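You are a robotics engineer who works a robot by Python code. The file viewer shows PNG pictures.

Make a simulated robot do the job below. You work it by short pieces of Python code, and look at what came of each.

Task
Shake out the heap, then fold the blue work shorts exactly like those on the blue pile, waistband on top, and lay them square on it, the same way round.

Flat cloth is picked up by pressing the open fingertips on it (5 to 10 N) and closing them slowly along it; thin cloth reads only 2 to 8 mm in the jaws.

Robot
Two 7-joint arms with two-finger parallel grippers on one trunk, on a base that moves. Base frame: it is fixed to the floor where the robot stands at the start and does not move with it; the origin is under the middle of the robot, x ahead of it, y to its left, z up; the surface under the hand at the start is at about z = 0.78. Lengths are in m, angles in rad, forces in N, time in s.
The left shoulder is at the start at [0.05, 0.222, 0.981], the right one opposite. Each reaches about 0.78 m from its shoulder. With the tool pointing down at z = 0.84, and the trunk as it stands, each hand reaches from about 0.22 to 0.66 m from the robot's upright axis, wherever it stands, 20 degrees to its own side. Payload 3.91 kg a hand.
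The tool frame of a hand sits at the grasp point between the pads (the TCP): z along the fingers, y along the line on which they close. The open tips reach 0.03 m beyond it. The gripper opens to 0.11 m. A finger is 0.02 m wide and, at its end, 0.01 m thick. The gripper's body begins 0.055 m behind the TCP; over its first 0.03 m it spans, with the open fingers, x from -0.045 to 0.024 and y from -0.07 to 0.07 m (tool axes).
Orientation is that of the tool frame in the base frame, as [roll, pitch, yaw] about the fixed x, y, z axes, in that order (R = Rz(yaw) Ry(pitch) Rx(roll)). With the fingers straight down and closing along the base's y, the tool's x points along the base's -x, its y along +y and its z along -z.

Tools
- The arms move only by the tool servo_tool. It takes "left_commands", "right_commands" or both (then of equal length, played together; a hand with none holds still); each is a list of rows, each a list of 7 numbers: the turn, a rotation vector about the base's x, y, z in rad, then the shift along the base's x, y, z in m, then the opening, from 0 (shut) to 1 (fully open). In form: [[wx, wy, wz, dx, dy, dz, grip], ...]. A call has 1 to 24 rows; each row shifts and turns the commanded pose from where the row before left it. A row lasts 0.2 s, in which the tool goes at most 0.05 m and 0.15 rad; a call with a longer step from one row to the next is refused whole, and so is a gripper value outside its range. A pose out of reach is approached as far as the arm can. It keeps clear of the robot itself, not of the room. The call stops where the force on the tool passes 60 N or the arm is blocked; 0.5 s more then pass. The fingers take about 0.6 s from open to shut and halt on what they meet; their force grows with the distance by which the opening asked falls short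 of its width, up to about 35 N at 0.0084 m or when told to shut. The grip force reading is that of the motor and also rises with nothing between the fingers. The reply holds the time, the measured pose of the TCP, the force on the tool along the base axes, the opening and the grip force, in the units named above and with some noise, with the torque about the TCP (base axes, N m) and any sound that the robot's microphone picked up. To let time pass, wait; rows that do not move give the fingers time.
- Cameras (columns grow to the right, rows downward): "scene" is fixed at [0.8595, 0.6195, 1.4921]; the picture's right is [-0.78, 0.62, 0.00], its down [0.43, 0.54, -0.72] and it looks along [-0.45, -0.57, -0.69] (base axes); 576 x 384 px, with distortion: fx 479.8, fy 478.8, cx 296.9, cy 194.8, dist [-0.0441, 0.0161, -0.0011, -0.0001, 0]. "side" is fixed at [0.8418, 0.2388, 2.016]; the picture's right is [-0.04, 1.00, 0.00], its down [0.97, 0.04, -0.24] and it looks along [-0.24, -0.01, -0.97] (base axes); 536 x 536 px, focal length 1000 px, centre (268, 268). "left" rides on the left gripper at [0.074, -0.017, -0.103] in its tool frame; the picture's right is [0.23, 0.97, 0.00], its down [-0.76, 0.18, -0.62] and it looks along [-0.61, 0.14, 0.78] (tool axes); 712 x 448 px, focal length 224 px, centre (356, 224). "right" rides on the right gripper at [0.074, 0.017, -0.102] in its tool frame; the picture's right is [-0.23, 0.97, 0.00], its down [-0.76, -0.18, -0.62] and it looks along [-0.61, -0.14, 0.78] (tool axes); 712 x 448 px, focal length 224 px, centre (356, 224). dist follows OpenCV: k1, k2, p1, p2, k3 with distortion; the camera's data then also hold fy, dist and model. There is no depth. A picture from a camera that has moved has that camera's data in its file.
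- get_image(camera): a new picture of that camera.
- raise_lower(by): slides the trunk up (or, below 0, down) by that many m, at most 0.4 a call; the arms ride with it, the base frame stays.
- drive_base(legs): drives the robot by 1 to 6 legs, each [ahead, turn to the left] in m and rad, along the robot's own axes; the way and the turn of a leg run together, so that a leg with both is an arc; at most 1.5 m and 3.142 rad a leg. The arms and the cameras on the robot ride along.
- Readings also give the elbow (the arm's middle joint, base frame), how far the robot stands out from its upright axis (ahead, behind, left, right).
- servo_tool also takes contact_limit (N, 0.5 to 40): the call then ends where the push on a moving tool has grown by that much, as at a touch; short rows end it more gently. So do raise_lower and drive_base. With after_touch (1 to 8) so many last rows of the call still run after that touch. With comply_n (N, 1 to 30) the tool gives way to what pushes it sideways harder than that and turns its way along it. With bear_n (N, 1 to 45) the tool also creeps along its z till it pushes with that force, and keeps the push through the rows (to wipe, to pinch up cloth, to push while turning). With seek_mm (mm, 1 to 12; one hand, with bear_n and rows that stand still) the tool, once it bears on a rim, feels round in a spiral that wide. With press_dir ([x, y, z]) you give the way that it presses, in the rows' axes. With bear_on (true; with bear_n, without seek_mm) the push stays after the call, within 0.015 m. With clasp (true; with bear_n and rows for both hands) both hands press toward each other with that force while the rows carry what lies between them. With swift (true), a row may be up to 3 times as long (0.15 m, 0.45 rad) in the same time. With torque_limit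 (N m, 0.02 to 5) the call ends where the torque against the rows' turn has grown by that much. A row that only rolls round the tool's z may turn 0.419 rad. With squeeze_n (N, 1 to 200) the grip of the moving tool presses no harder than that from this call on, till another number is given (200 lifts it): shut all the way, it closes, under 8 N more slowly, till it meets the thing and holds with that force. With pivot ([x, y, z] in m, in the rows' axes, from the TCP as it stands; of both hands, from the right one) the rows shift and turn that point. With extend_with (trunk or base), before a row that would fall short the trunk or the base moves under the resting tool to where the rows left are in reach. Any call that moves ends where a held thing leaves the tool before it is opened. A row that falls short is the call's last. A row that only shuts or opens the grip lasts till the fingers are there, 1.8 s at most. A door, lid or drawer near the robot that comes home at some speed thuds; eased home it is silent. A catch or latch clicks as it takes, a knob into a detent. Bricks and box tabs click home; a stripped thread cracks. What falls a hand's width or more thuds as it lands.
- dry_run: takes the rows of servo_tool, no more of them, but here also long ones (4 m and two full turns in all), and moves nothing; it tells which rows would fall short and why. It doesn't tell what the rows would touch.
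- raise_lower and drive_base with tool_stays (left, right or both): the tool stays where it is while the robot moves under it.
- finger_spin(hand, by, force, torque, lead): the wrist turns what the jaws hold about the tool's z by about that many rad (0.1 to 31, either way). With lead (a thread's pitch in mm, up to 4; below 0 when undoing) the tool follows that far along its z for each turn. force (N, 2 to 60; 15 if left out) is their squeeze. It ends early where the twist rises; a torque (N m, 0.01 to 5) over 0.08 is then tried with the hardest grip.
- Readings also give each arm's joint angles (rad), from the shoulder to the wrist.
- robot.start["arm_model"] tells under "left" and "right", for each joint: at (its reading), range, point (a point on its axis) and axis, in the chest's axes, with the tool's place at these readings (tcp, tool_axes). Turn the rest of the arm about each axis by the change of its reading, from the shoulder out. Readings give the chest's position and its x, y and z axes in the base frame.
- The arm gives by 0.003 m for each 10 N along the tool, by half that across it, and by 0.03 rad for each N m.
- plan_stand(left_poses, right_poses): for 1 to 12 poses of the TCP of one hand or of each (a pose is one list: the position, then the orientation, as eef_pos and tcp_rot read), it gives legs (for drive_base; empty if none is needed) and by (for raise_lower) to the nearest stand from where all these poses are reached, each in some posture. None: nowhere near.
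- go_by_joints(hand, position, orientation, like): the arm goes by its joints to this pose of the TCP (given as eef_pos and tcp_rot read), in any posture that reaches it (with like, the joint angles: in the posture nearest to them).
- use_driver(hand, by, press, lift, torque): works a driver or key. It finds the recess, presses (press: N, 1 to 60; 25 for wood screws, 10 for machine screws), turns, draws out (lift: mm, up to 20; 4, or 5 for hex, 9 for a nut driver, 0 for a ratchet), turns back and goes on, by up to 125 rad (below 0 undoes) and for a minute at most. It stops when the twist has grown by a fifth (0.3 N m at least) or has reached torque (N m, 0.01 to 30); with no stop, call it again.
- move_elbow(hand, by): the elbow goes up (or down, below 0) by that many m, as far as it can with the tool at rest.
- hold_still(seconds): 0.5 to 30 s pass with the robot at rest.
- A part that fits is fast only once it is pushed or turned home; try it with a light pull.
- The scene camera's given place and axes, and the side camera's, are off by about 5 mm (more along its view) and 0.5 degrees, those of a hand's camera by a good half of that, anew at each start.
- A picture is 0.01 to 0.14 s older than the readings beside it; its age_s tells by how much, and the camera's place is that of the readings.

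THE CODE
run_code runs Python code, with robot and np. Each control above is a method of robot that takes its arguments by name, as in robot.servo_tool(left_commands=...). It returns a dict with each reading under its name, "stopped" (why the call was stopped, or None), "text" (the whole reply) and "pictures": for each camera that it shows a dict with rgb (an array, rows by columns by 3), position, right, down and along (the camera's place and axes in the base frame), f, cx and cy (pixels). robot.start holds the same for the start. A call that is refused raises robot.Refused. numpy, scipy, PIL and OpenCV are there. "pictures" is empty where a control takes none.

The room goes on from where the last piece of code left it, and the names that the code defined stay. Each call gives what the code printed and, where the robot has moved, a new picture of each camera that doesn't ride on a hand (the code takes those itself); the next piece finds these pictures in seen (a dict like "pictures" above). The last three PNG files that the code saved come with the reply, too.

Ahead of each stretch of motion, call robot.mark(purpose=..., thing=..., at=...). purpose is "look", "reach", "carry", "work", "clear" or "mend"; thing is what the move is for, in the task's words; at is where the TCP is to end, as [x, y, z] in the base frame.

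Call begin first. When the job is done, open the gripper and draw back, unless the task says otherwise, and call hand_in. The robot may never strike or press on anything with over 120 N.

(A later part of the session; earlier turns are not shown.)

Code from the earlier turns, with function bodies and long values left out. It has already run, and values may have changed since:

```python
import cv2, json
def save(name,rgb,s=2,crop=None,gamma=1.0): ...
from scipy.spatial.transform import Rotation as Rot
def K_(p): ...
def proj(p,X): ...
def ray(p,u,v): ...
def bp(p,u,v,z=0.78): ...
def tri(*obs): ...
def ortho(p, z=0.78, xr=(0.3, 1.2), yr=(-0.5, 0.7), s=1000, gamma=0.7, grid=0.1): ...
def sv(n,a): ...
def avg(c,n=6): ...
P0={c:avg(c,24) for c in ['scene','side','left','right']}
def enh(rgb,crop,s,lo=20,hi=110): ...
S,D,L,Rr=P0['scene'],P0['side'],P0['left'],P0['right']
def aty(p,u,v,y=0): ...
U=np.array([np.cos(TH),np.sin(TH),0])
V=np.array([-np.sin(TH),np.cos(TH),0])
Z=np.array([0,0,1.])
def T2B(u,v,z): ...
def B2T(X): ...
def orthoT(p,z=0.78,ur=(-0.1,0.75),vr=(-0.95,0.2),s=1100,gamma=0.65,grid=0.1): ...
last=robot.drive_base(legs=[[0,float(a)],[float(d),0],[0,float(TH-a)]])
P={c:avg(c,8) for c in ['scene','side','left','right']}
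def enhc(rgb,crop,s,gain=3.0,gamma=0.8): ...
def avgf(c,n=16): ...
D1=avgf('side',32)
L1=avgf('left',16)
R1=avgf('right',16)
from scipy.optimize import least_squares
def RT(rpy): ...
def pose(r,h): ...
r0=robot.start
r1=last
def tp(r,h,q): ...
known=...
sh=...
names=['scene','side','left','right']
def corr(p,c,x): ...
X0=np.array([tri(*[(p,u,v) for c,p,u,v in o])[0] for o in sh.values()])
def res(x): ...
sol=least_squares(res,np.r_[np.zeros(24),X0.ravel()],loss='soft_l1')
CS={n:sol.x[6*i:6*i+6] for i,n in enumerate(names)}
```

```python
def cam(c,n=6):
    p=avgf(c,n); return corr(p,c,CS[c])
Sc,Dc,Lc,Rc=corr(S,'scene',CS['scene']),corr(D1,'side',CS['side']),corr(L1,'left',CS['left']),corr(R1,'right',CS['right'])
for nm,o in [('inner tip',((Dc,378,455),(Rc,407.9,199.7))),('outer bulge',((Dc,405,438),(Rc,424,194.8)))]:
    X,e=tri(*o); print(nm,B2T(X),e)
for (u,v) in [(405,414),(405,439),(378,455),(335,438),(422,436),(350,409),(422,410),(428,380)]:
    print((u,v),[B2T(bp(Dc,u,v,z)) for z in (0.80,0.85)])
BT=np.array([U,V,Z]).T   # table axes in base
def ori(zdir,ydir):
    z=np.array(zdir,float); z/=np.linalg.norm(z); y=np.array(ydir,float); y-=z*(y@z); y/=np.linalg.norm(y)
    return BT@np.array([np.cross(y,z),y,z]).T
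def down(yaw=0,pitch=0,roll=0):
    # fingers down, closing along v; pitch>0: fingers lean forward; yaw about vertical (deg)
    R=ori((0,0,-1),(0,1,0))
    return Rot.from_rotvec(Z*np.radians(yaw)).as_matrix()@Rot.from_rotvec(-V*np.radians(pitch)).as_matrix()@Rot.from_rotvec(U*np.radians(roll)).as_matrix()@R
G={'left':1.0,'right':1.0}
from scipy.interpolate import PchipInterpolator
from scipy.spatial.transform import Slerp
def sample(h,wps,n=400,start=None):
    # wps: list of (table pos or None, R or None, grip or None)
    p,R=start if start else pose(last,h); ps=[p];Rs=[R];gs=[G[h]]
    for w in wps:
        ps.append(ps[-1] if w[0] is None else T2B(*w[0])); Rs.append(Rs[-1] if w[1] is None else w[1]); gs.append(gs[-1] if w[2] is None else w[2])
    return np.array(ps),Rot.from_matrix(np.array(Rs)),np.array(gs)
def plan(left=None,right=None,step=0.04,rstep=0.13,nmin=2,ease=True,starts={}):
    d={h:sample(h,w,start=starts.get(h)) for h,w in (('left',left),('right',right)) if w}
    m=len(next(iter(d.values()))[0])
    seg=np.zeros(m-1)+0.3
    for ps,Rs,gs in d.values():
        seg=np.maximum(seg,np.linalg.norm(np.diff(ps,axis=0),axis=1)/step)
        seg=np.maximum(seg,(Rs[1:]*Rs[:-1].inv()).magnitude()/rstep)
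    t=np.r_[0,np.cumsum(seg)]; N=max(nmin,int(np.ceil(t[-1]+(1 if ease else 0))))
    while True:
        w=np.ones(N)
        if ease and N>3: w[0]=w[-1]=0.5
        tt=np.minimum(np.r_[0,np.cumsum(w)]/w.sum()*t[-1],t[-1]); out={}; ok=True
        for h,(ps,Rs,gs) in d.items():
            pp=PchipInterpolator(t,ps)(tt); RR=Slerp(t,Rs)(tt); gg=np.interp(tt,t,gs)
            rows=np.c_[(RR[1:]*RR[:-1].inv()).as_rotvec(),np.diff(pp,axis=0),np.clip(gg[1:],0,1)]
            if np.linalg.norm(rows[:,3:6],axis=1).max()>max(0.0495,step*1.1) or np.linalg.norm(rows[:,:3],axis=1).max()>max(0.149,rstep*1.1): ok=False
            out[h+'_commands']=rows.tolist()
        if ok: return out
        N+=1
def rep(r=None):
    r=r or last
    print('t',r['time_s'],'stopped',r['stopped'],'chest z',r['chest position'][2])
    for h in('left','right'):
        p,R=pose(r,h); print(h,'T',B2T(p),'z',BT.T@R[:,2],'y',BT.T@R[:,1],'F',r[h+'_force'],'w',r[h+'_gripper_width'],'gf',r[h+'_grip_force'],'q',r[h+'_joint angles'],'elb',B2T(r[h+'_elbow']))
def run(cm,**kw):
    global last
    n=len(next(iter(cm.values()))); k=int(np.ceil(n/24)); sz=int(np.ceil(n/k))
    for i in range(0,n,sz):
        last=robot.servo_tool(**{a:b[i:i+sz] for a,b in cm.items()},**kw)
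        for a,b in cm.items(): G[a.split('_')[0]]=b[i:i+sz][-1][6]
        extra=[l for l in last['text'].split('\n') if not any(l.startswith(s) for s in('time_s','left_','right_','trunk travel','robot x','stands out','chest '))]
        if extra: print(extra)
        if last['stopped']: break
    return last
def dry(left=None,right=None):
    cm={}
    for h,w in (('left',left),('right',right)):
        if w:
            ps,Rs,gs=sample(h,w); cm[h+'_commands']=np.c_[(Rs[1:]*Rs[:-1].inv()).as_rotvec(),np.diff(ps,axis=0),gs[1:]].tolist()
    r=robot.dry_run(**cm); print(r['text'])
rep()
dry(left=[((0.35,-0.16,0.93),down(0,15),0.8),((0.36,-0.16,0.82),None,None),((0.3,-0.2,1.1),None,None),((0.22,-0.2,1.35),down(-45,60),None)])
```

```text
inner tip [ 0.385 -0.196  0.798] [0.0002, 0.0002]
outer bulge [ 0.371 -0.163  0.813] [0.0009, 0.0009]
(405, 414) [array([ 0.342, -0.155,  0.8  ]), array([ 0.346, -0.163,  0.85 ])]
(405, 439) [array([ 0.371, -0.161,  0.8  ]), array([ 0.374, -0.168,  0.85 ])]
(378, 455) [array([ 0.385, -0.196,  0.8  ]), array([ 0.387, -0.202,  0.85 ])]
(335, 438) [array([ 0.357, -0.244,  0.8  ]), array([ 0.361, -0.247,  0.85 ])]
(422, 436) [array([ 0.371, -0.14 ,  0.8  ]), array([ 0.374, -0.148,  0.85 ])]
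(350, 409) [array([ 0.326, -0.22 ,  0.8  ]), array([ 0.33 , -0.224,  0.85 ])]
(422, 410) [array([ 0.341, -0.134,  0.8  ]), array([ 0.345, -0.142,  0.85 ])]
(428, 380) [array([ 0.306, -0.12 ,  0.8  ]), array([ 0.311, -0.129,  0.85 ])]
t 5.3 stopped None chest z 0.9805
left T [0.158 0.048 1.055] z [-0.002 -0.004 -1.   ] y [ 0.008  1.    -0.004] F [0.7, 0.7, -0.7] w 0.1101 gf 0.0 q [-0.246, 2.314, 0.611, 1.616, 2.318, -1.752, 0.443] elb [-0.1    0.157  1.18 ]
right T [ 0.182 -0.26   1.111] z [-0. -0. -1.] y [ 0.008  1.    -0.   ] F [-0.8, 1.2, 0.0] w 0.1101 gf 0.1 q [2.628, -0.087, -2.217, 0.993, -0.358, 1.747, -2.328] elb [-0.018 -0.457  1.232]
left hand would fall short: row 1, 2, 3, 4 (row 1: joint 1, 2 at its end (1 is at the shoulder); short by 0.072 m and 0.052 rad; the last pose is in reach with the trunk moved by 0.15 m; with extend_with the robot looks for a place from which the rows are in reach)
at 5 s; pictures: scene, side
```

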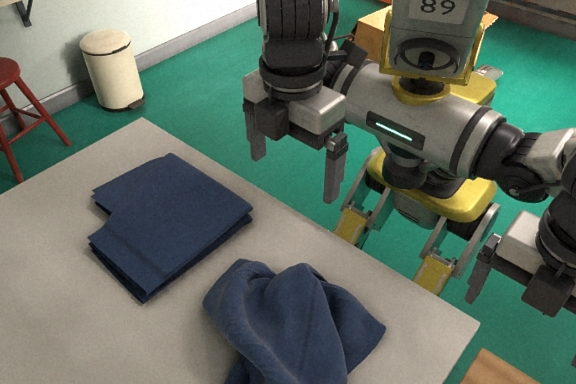

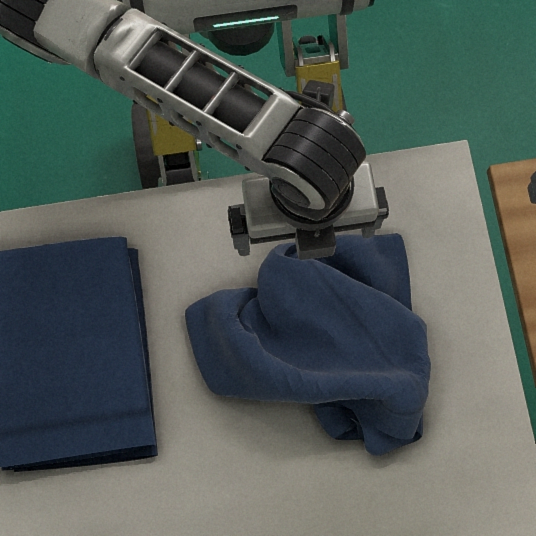

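```python
AM=robot.start['arm_model']
def fk(h,q,chest=None):
    m=AM[h]; R=np.eye(3); t=np.zeros(3); pts=[];axs=[]
    for i in range(7):
        p=np.array(m['point'][i]); a=np.array(m['axis'][i]); a=a/np.linalg.norm(a)
        pts.append(R@p+t); axs.append(R@a)
        Ri=Rot.from_rotvec(a*(q[i]-m['at'][i])).as_matrix()
        t=t+R@(p-Ri@p); R=R@Ri
    p=R@np.array(m['tcp'])+t; Rt=R@np.array(m['tool_axes']).T
    pts=np.array(pts);axs=np.array(axs)
    if chest is not None:
        c,C=chest; return c+C@p,C@Rt,c+pts@C.T,axs@C.T
    return p,Rt,pts,axs
def chest(z=None,r=None):
    r=r or last; c=np.array(r['chest position'],float)
    if z: c[2]=z
    return c,np.array(r['chest axes']).T
for h in('left','right'):
    p,R,pts,_=fk(h,last[h+'_joint angles'],chest()); print(p,last[h+'_eef_pos'],pts[3],last[h+'_elbow'])
RNG=np.array(AM['left']['range']); MID=RNG.mean(1); HW=(RNG[:,1]-RNG[:,0])/2
def ik(h,pos,R,q0,ch,it=80,null=0.15):
    q=np.array(q0,float)
    for k in range(it):
        p,Rt,pts,axs=fk(h,q,ch)
        e=np.r_[pos-p,0.3*Rot.from_matrix(R@Rt.T).as_rotvec()]
        J=np.r_[np.cross(axs,p-pts).T,0.3*axs.T]
        Jp=J.T@np.linalg.inv(J@J.T+4e-4*np.eye(6))
        x=(q-MID)/HW
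        dq=Jp@e
        if k<it-12: dq+=(np.eye(7)-np.linalg.pinv(J)@J)@(-null*x**3*2/HW*2)
        q=np.clip(q+dq*min(1,0.4/(np.abs(dq).max()+1e-9)),RNG[:,0],RNG[:,1])
    p,Rt,pts,axs=fk(h,q,ch)
    return q,np.linalg.norm(pos-p),Rot.from_matrix(R@Rt.T).magnitude(),pts[3]
def sols(h,posT,R,z,n=20):
    rng=np.random.default_rng(0); out=[]
    for i in range(n):
        q,ep,er,el=ik(h,T2B(*posT),R,MID+HW*rng.uniform(-.8,.8,7),chest(z))
        if ep<0.003 and er<0.02 and not any(np.abs(q-o[0]).max()<0.4 for o in out): out.append((q,el))
    for q,el in sorted(out,key=lambda o:np.abs((o[0]-MID)/HW).max()): print('  ',q.round(2),'margin %.2f'%np.min(HW-np.abs(q-MID)),'elbow',B2T(el))
for z in (1.05,1.18):
    print(z); sols('left',(0.355,-0.16,0.82),down(0,15),z,14)
print('near');sols('left',(0.05,-0.05,0.81),down(0,0),1.15,14)
print('right near');sols('right',(0.05,-0.45,0.81),down(0,0),1.15,14)
```

```text
[0.493 0.556 1.055] [0.4929, 0.5559, 1.055] [0.217 0.613 1.18 ] [0.218, 0.612, 1.18]
[0.577 0.259 1.111] [0.5767, 0.2593, 1.1108] [0.42  0.026 1.232] [0.42, 0.027, 1.232]
1.05
   [ 1.41  0.43 -1.47  1.31  1.22 -1.4   0.9 ] margin 0.61 elbow [0.107 0.05  1.008]
   [ 1.58  0.42 -1.74  1.31 -1.74  1.25 -2.2 ] margin 0.76 elbow [0.111 0.048 1.048]
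1.18
   [ 1.1   0.34 -1.36  1.12  0.96 -1.24  0.82] margin 0.74 elbow [0.09  0.025 1.054]
   [ 1.31  0.34 -1.76  1.12 -1.9   1.05 -2.22] margin 0.74 elbow [0.108 0.025 1.103]
near
   [ 0.89  1.15 -1.49  2.34 -2.14  1.38 -1.9 ] margin 0.17 elbow [-0.058  0.21   1.064]
   [ 0.76  1.15 -1.34  2.34  0.98 -1.43  1.21] margin 0.17 elbow [-0.067  0.209  1.052]
right near
   [ 0.93  0.94 -1.52  2.31  0.98 -1.48  1.38] margin 0.20 elbow [-0.021 -0.727  1.037]
   [ 1.11  0.94 -1.72  2.31 -2.13  1.39 -1.7 ] margin 0.20 elbow [-0.004 -0.727  1.062]
at 5 s; pictures: none, as the robot has not moved
```

```python
def orix(zdir,xdir):
    z=np.array(zdir,float); z/=np.linalg.norm(z); x=np.array(xdir,float); x-=z*(x@z); x/=np.linalg.norm(x)
    return BT@np.array([x,np.cross(z,x),z]).T
print('L grasp');sols('left',(0.352,-0.168,0.825),down(0,5),1.18,8)
print('L lift');sols('left',(0.22,-0.2,1.38),orix((0.1,-0.8,-0.6),(0,0.6,-0.8)),1.18,8)
print('R wait');sols('right',(0.2,-0.50,1.2),orix((0.1,0.8,-0.6),(0,-0.6,-0.8)),1.18,8)
print('R grasp');sols('right',(0.22,-0.27,1.2),orix((0.1,1,0),(0,0,-1)),1.18,8)
print('R hold');sols('right',(0.25,-0.45,1.38),orix((0,0.5,-0.86),(0,-1,0)),1.18,8)
print('R hold2');sols('right',(0.25,-0.45,1.38),orix((0.4,0,-0.9),(0,-1,0)),1.18,8)
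print('R lay');sols('right',(0.05,-0.45,0.82),orix((0.5,0,-0.86),(0,-1,0)),1.18,8)
```

```text
L grasp
   [ 1.16  0.23 -1.35  0.91  1.13 -1.35  0.68] margin 0.63 elbow [ 0.102 -0.006  1.066]
   [ 1.31  0.24 -1.71  0.91 -1.71  1.2  -2.41] margin 0.59 elbow [ 0.115 -0.004  1.103]
L lift
   [ 2.18  0.66 -1.42  1.33 -0.68  1.36  2.57] margin 0.43 elbow [0.032 0.113 1.324]
   [-0.53  2.56  0.99  1.33 -0.11  1.22  2.21] margin 0.01 elbow [-0.029  0.096  1.397]
   [ 2.81 -0.38  2.57  1.33 -1.71 -1.88 -1.72] margin 0.00 elbow [-0.063 -0.154  1.44 ]
   [ 2.8   0.42 -2.55  1.33 -2.86 -1.24 -1.18] margin 0.00 elbow [-0.061  0.057  1.435]
R wait
   [-0.42  2.13  0.49  1.74 -0.18  1.12  1.76] margin 0.43 elbow [-0.092 -0.745  1.325]
   [ 1.67  1.22 -1.25  1.74 -0.76  1.35  2.23] margin 0.66 elbow [-0.055 -0.771  1.199]
   [ 2.66 -0.09  2.54  1.74 -2.03 -1.68 -2.4 ] margin 0.03 elbow [-0.02  -0.485  1.436]
   [ 2.68 -0.06  2.57  1.74  1.09  1.65  0.76] margin 0.00 elbow [-0.024 -0.492  1.439]
R grasp
   [ 1.6   0.81 -1.54  1.89 -0.06  0.41  1.67] margin 0.63 elbow [ 0.045 -0.701  1.188]
   [ 1.94  0.77 -1.96  1.89 -2.52 -0.48 -2.03] margin 0.34 elbow [ 0.04  -0.693  1.254]
   [-0.98  2.48  0.88  1.89  1.    0.63  0.85] margin 0.09 elbow [ 0.035 -0.671  1.305]
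R hold
   [ 2.29  0.44 -1.6   0.74 -0.76  1.97  2.22] margin 0.04 elbow [ 0.035 -0.609  1.363]
R hold2
   [ 2.45  0.47 -1.68  1.16 -1.23  1.83  2.28] margin 0.18 elbow [ 0.002 -0.616  1.39 ]
R lay
   [ 0.19  0.93 -1.16  2.44 -0.   -1.47 -0.25] margin 0.07 elbow [-0.13  -0.726  0.993]
at 5 s; pictures: none, as the robot has not moved
```

```python
def rpy(R): return Rot.from_matrix(R).as_euler('xyz').tolist()
robot.mark(purpose='reach',thing='waistband of the blue work shorts in the heap',at=T2B(0.352,-0.168,0.825).tolist())
last=robot.raise_lower(by=0.19); rep()
RW=orix((0.25,0.95,-0.1),(0,0,1))
dry(right=[((0.2,-0.54,1.29),RW,1.0)])
Rg=down(0,4)@Rot.from_rotvec([0,0,np.pi]).as_matrix()
qh,ep,er,el=ik('left',T2B(0.345,-0.168,0.98),Rg,[1.31,0.24,-1.71,0.91,-1.71,1.2,0.73],chest()); print(qh,ep,er)
q0=np.array(last['left_joint angles'])
for s in np.linspace(0,1,9):
    p,R,pts,_=fk('left',q0+(qh-q0)*s,chest()); print(B2T(p),B2T(pts[3]),B2T(pts[5]))
```

```text
t 8.2 stopped None chest z 1.1703
left T [0.159 0.047 1.244] z [-0.002 -0.004 -1.   ] y [ 0.008  1.    -0.004] F [0.1, 1.7, -0.9] w 0.1101 gf 0.1 q [-0.246, 2.314, 0.609, 1.618, 2.318, -1.751, 0.443] elb [-0.1    0.158  1.37 ]
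right T [ 0.182 -0.261  1.3  ] z [-0. -0. -1.] y [ 0.008  1.    -0.   ] F [-0.2, 0.1, -1.9] w 0.1101 gf 0.1 q [2.63, -0.087, -2.217, 0.995, -0.358, 1.747, -2.33] elb [-0.018 -0.458  1.422]
every row is in reach
[ 1.655  0.341 -1.728  1.147 -1.496  1.438  0.809] 3.510833468576701e-16 7.63496745867279e-16
[0.159 0.047 1.244] [-0.1    0.157  1.37 ] [0.159 0.048 1.434]
[0.222 0.211 1.243] [-0.146  0.205  1.317] [0.128 0.181 1.405]
[0.251 0.344 1.222] [-0.164  0.235  1.247] [0.111 0.27  1.328]
[0.296 0.381 1.186] [-0.147  0.244  1.175] [0.131 0.299 1.231]
[0.372 0.298 1.154] [-0.1    0.232  1.119] [0.185 0.266 1.149]
[0.428 0.112 1.129] [-0.035  0.201  1.091] [0.253 0.181 1.105]
[ 0.41  -0.094  1.081] [0.033 0.153 1.097] [0.308 0.065 1.103]
[ 0.353 -0.199  1.004] [0.088 0.093 1.133] [ 0.335 -0.058  1.131]
[ 0.345 -0.168  0.98 ] [0.118 0.025 1.191] [ 0.332 -0.168  1.17 ]
at 8 s; pictures: scene, side
```

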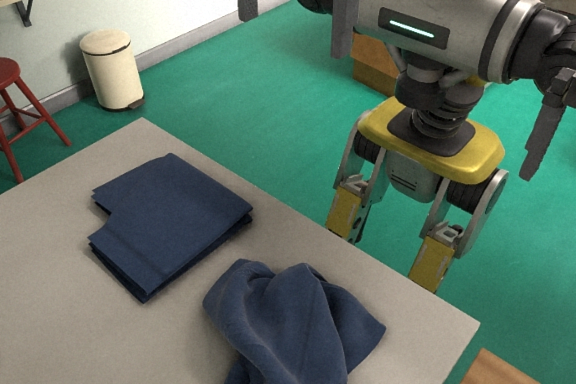

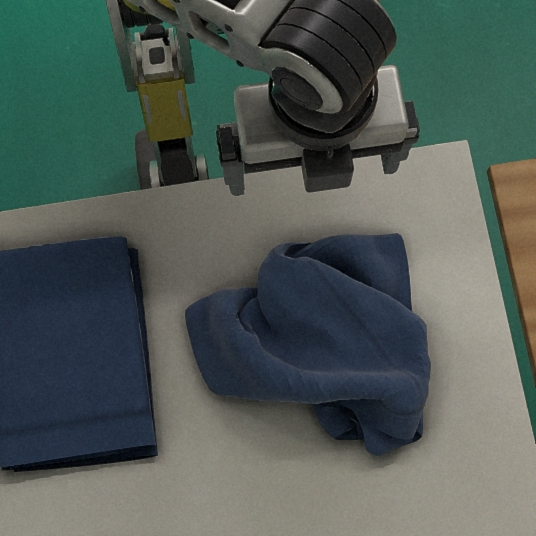

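```python
robot.mark(purpose='reach',thing='end of the waistband (right hand waits beside the lift)',at=T2B(0.2,-0.54,1.29).tolist())
run(plan(right=[((0.2,-0.54,1.29),RW,1.0)],step=0.045,rstep=0.14)); rep()
robot.mark(purpose='reach',thing='waistband of the blue work shorts in the heap',at=T2B(0.352,-0.168,0.825).tolist())
try:
    last=robot.go_by_joints(hand='left',position=T2B(0.345,-0.168,0.97).tolist(),orientation=rpy(Rg),like=qh.tolist()); print(last['text'][-300:]); rep()
    L2=cam('left',8); sv('left.png',enhc(L2['rgb'],(0,0,712,300),2,1.6,0.9))
except robot.Refused as e: print('refused',e)
```

```text
["right joints allow a turn about the tool's z of: [4.189, -1.92]"]
t 12.1 stopped None chest z 1.1712
left T [0.158 0.047 1.245] z [-0.002 -0.004 -1.   ] y [ 0.008  1.    -0.004] F [-0.4, 1.0, -0.9] w 0.1101 gf 0.0 q [-0.246, 2.313, 0.609, 1.62, 2.318, -1.749, 0.443] elb [-0.1    0.158  1.371]
right T [ 0.199 -0.54   1.29 ] z [ 0.252  0.962 -0.103] y [ 0.967 -0.253 -0.002] F [-1.5, -0.1, -1.0] w 0.1101 gf 0.1 q [2.471, 1.36, -2.154, 1.695, -0.072, 1.073, -1.189] elb [-0.119 -0.786  1.226]
0.072, 1.073, -1.192]
right_elbow: [0.387, -0.316, 1.226]
trunk travel left (down, up): [-0.413, 0.07]
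robot x, y, heading: [0.1854, 0.1622, 0.193]
stands out: [0.66, 0.29, 0.37, 0.57]
chest position: [0.1848, 0.1647, 1.1715]
chest axes: [[0.982, 0.1889, 0.0], [-0.1889, 0.982, 0.0], [0.0, 0.0, 1.0]]
t 19.5 stopped None chest z 1.1715
left T [ 0.345 -0.168  0.97 ] z [ 0.068 -0.002 -0.998] y [-0.    -1.     0.002] F [0.2, 0.8, -0.2] w 0.1101 gf 0.0 q [1.639, 0.339, -1.738, 1.143, -1.499, 1.417, 0.806] elb [0.118 0.024 1.188]
right T [ 0.199 -0.54   1.29 ] z [ 0.25   0.963 -0.103] y [ 0.968 -0.252  0.   ] F [-2.2, -1.1, -1.3] w 0.1101 gf 0.0 q [2.468, 1.36, -2.152, 1.693, -0.072, 1.073, -1.192] elb [-0.118 -0.786  1.226]
at 20 s; pictures: scene, side, left.png
```

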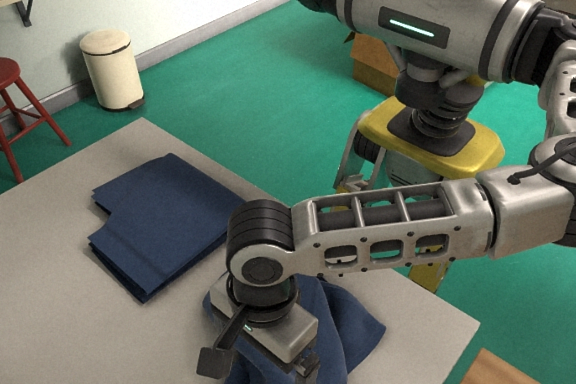

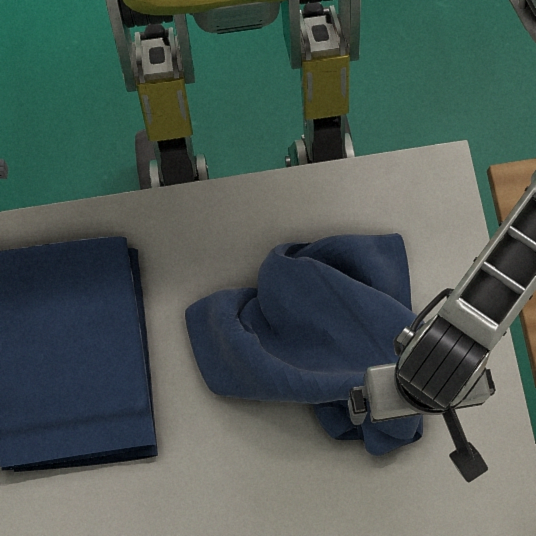

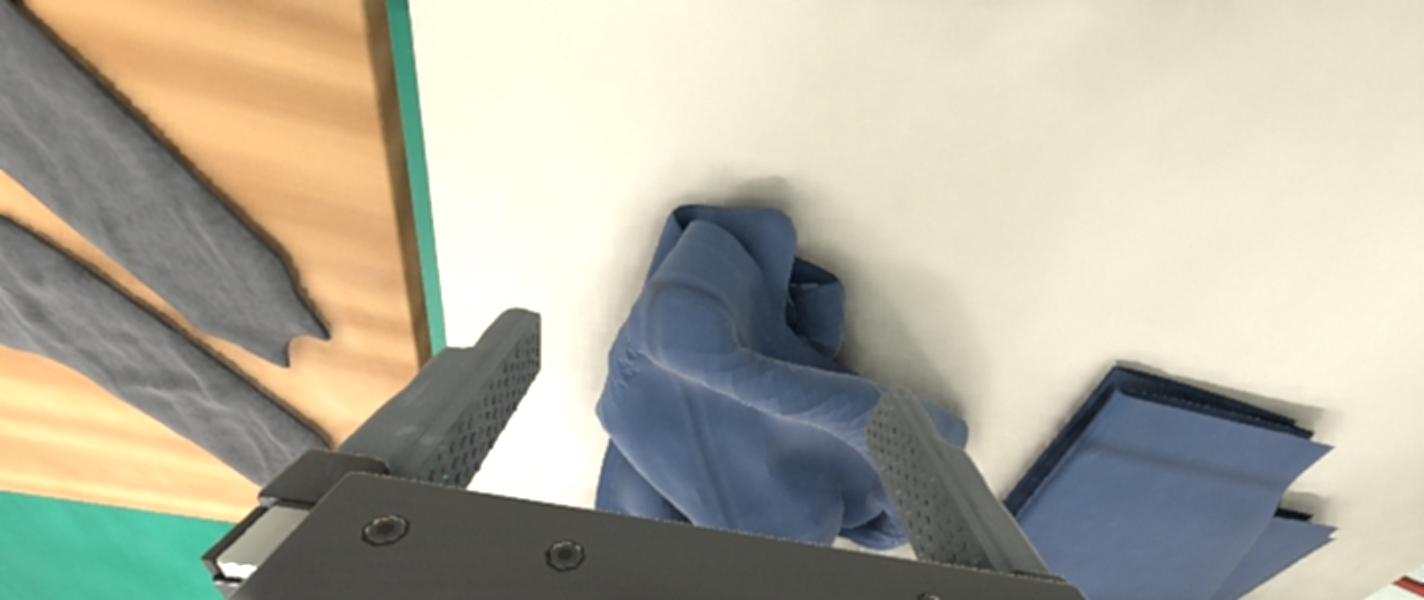

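```python
L2=cam('left',24)
sv('a.png',enhc(L2['rgb'],(285,90,445,230),9,2.0,1.0))
sv('b.png',enhc(L2['rgb'],(490,160,690,310),7,2.0,1.0))
print(B2T(L2['position']))
for nm,o in [('inner tip',((Dc,378,455),(L2,391,106))),('outer edge',((Dc,410,439),(L2,349,111))),('seam',((Dc,405,414),(L2,343,143))),('left corner',((Dc,422,436),(L2,339,104))),('low corner',((Dc,335,438),(L2,419,141)))]:
    X,e=tri(*o); print(nm,B2T(X),e)
```

```text
[ 0.409 -0.149  1.072]
inner tip [ 0.386 -0.197  0.804] [0.0005, 0.0005]
outer edge [ 0.372 -0.154  0.799] [0.0008, 0.0008]
seam [ 0.342 -0.156  0.815] [0.0024, 0.0024]
left corner [ 0.373 -0.141  0.799] [0.0023, 0.0023]
low corner [ 0.357 -0.243  0.794] [0.0001, 0.0001]
at 20 s; pictures: a.png, b.png
```

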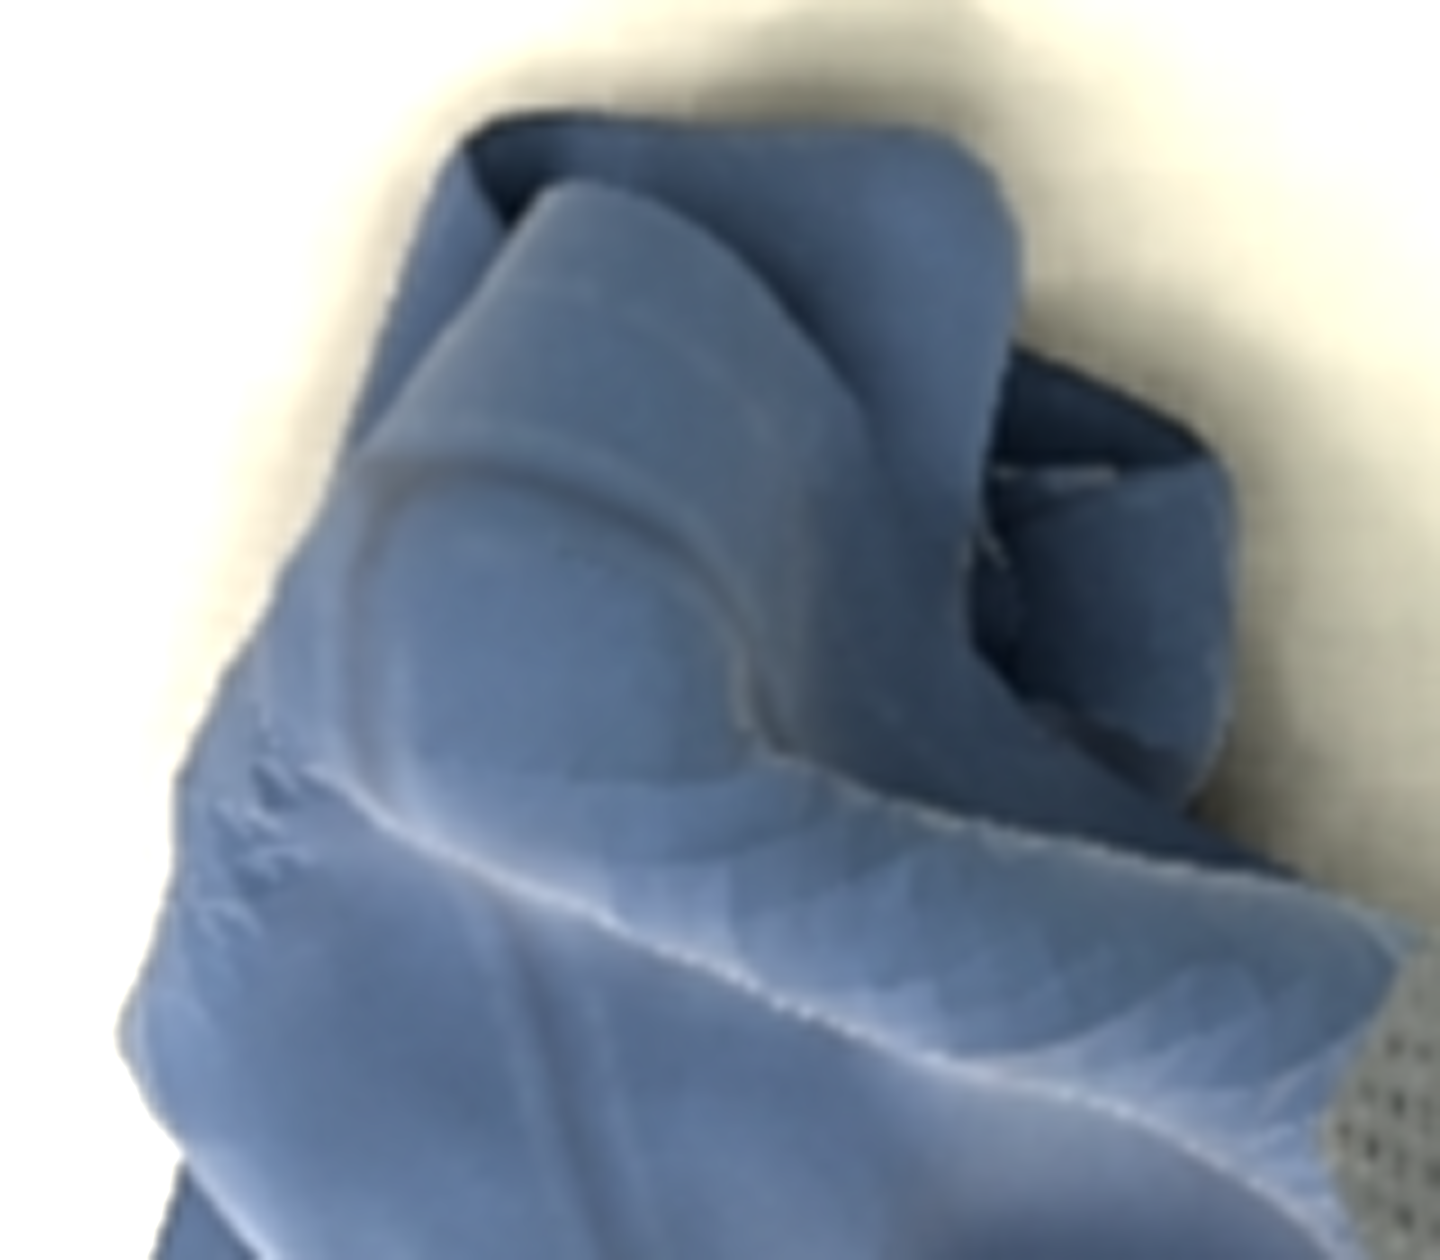

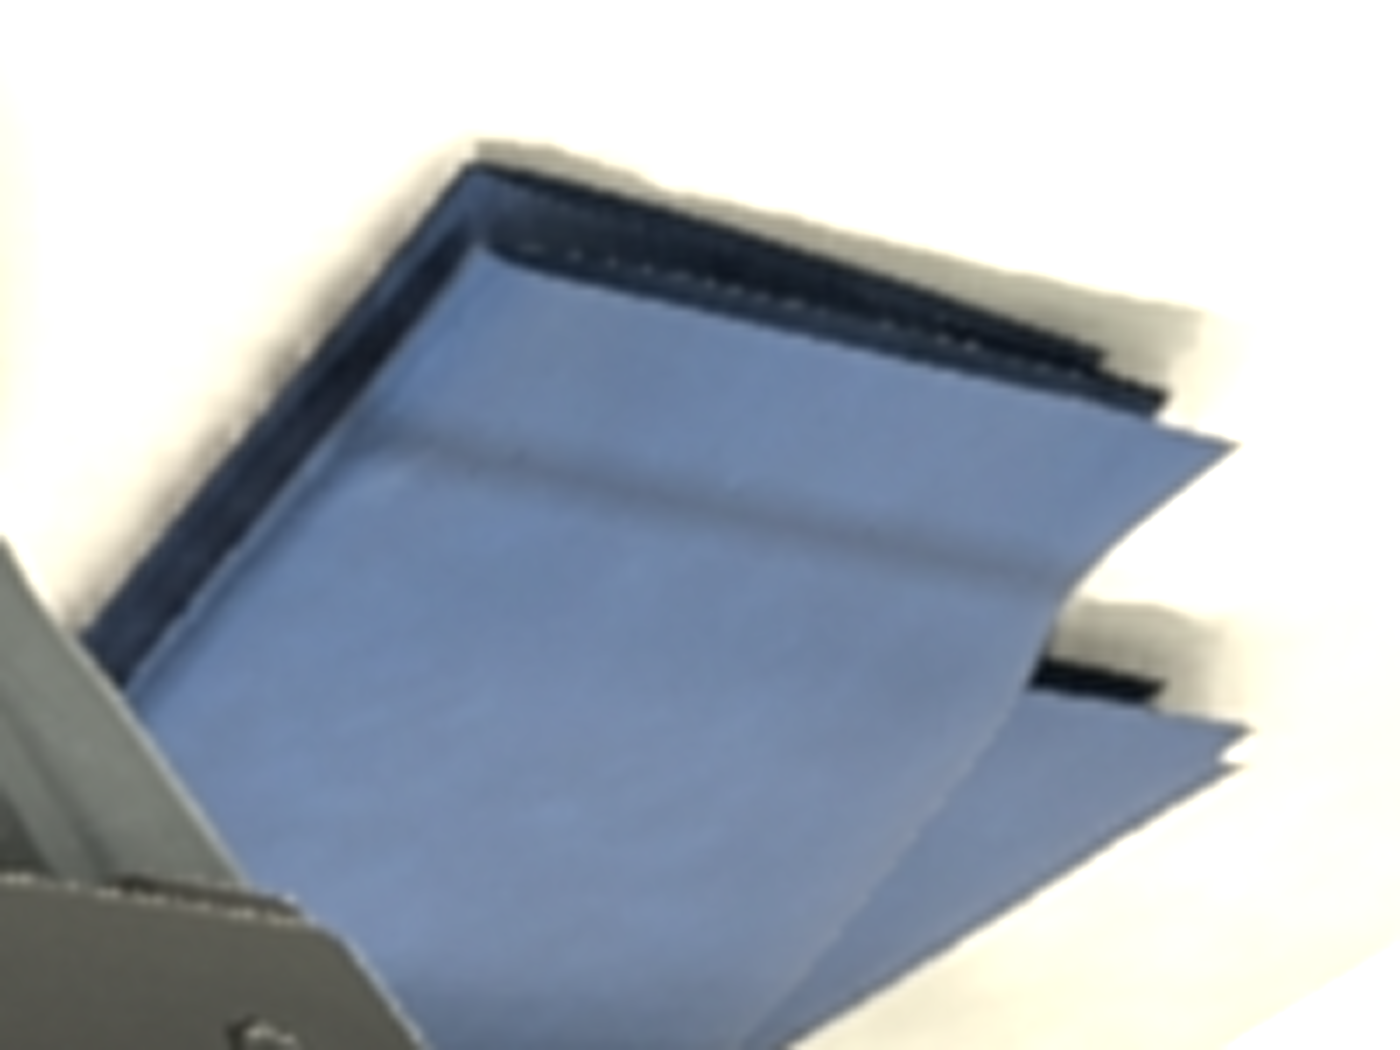

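```python
run(plan(left=[((0.356,-0.166,0.87),None,0.72),((0.358,-0.166,0.819),None,0.72)],step=0.03)); rep()
La=cam('left',4)
run({'left_commands':[[0,0,0,0,0,0,g] for g in (0.55,0.4,0.25,0.1,0,0,0)]}); rep()
Lb=cam('left',4)
sv('a.png',np.vstack([enhc(La['rgb'],(150,60,560,280),3,1.6,0.9),enhc(Lb['rgb'],(150,60,560,280),3,1.6,0.9)]))
```

```text
["left joints allow a turn about the tool's z of: [3.665, -2.269]"]
t 21.3 stopped None chest z 1.1716
left T [ 0.358 -0.167  0.82 ] z [ 0.072  0.002 -0.997] y [ 0.    -1.    -0.002] F [0.3, 0.4, 3.1] w 0.0789 gf 0.2 q [1.36, 0.202, -1.801, 0.841, -1.595, 1.178, 0.686] elb [ 0.119 -0.015  1.105]
right T [ 0.199 -0.54   1.29 ] z [ 0.251  0.962 -0.103] y [ 0.968 -0.253  0.001] F [-1.9, -0.9, -1.7] w 0.1101 gf 0.2 q [2.47, 1.36, -2.154, 1.693, -0.072, 1.073, -1.194] elb [-0.118 -0.786  1.226]
["left joints allow a turn about the tool's z of: [3.665, -2.269]"]
t 24.4 stopped None chest z 1.1715
left T [ 0.358 -0.167  0.821] z [ 0.073 -0.007 -0.997] y [-0.002 -1.     0.007] F [1.0, -0.1, 6.1] w 0.0111 gf 35.1 q [1.36, 0.211, -1.796, 0.852, -1.595, 1.171, 0.684] elb [ 0.119 -0.013  1.105]
right T [ 0.198 -0.54   1.29 ] z [ 0.25   0.963 -0.103] y [ 0.968 -0.252  0.001] F [-1.8, -1.1, -1.9] w 0.1101 gf 0.1 q [2.468, 1.36, -2.154, 1.693, -0.072, 1.073, -1.194] elb [-0.118 -0.786  1.226]
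at 24 s; pictures: scene, side, a.png
```

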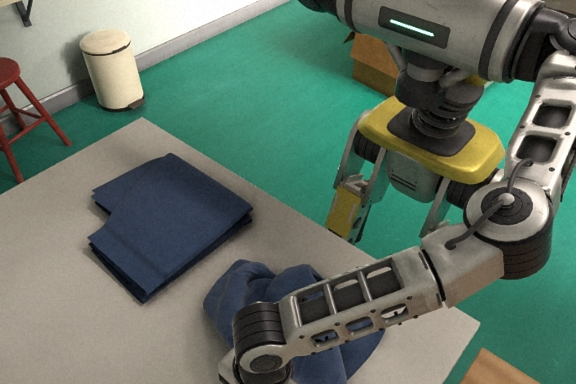

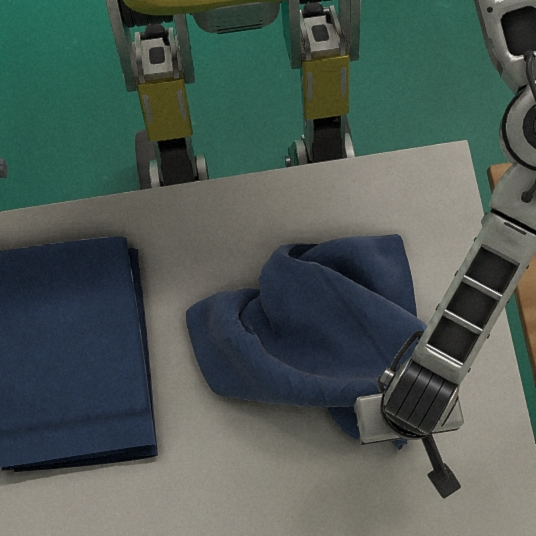

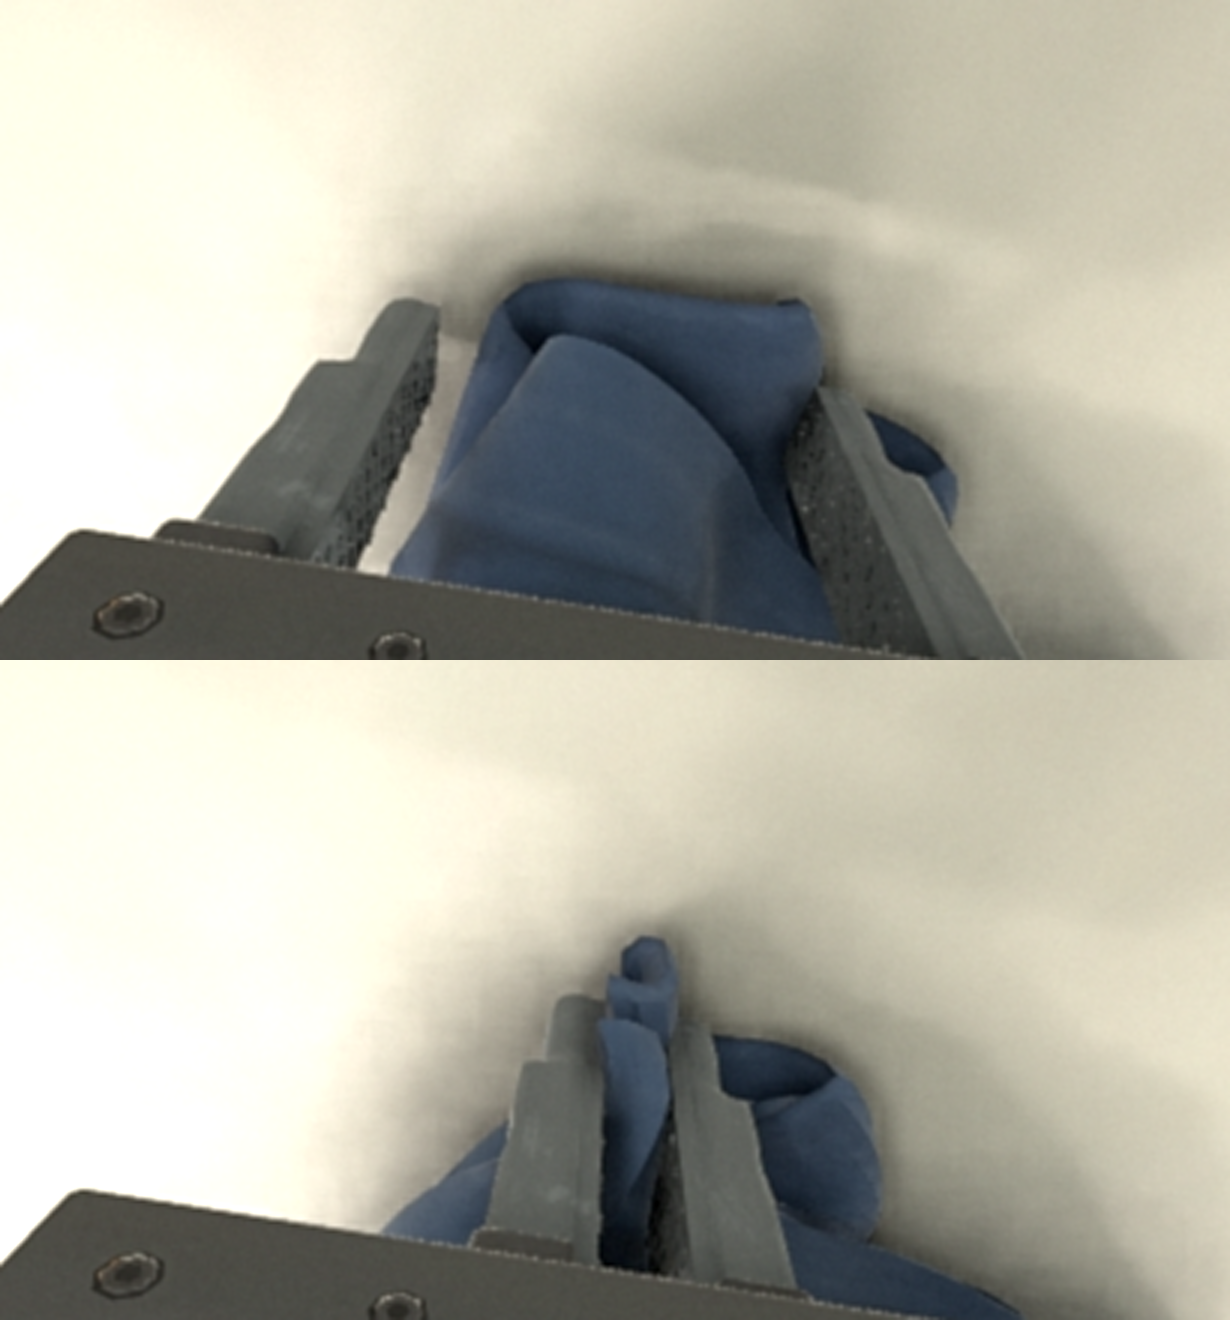

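```python
RL=orix((0.15,-0.72,-0.68),(0,-0.68,0.72))
w=[((0.335,-0.18,0.98),down(-15,4)@Rot.from_rotvec([0,0,np.pi]).as_matrix(),0),((0.25,-0.2,1.38),RL,0)]
dry(left=w)
robot.mark(purpose='work',thing='blue work shorts: lift the heap by the waistband',at=T2B(0.25,-0.2,1.38).tolist())
run(plan(left=w,step=0.035,rstep=0.11)); rep()
def look(cs=('left','right'),n=4,gain=1.5):
    global C
    C={c:cam(c,n) for c in ('scene','side','left','right')}
    for c in cs: sv(c+'.png',enhc(C[c]['rgb'],(0,0,800,330 if c in('left','right') else 600),2,gain if c in('left','right') else 2,0.8))
look(('scene','right'))
```

```text
every row is in reach
["left joints allow a turn about the tool's z of: [2.443, -4.014]"]
t 28.6 stopped None chest z 1.1715
left T [ 0.25  -0.199  1.378] z [ 0.157 -0.716 -0.68 ] y [-0.988 -0.115 -0.107] F [-1.0, 1.3, -3.5] w 0.0087 gf 28.1 q [2.028, 0.497, -1.08, 1.15, -1.044, 1.611, -0.504] elb [0.07  0.07  1.299]
right T [ 0.199 -0.54   1.29 ] z [ 0.25   0.963 -0.103] y [ 0.968 -0.252  0.   ] F [-2.8, -1.8, -1.0] w 0.1101 gf 0.1 q [2.468, 1.36, -2.152, 1.693, -0.072, 1.073, -1.192] elb [-0.118 -0.785  1.226]
at 33 s; pictures: scene, side, scene.png, right.png
```

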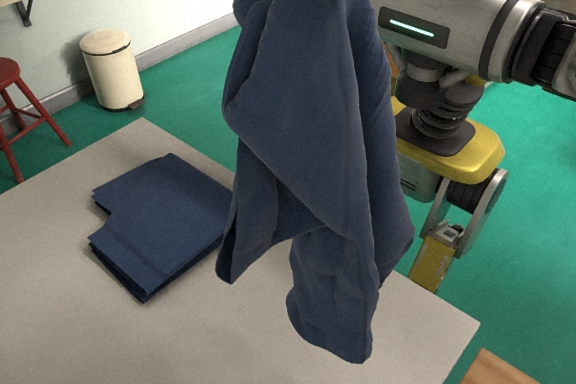

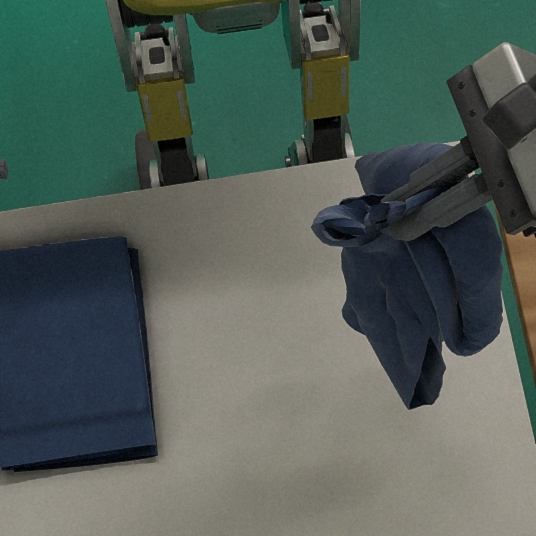

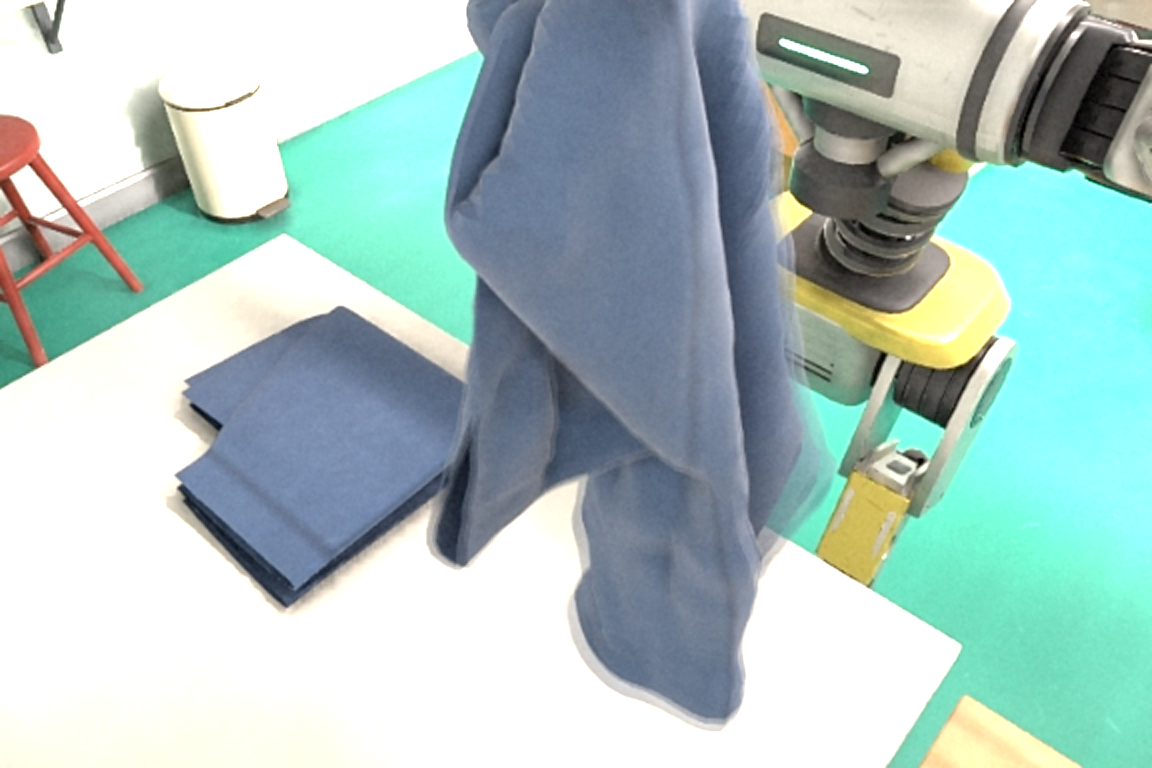

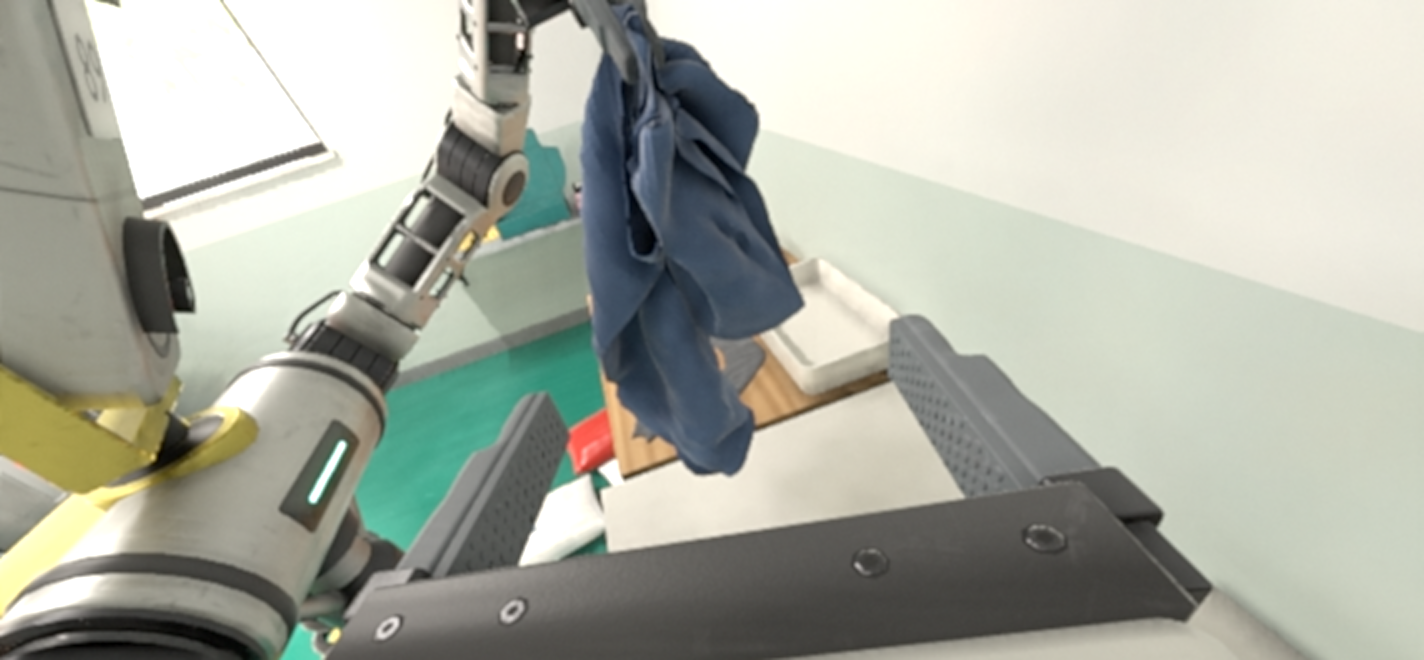

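```python
rep()
C={c:cam(c,8) for c in ('scene','side','left','right')}
sv('a.png',enhc(C['right']['rgb'],(270,0,420,245),6,2.2,0.9))
sv('b.png',enhc(C['side']['rgb'],(300,130,520,420),5,2.8,0.8))
sv('c.png',enhc(C['left']['rgb'],(150,60,560,280),3.5,2.0,0.9))
print(robot.get_image(camera='side')['text'][:200])
```

```text
t 28.6 stopped None chest z 1.1715
left T [ 0.25  -0.199  1.378] z [ 0.157 -0.716 -0.68 ] y [-0.988 -0.115 -0.107] F [-1.0, 1.3, -3.5] w 0.0087 gf 28.1 q [2.028, 0.497, -1.08, 1.15, -1.044, 1.611, -0.504] elb [0.07  0.07  1.299]
right T [ 0.199 -0.54   1.29 ] z [ 0.25   0.963 -0.103] y [ 0.968 -0.252  0.   ] F [-2.8, -1.8, -1.0] w 0.1101 gf 0.1 q [2.468, 1.36, -2.152, 1.693, -0.072, 1.073, -1.192] elb [-0.118 -0.785  1.226]
taken
at 33 s; pictures: a.png, b.png, c.png
```

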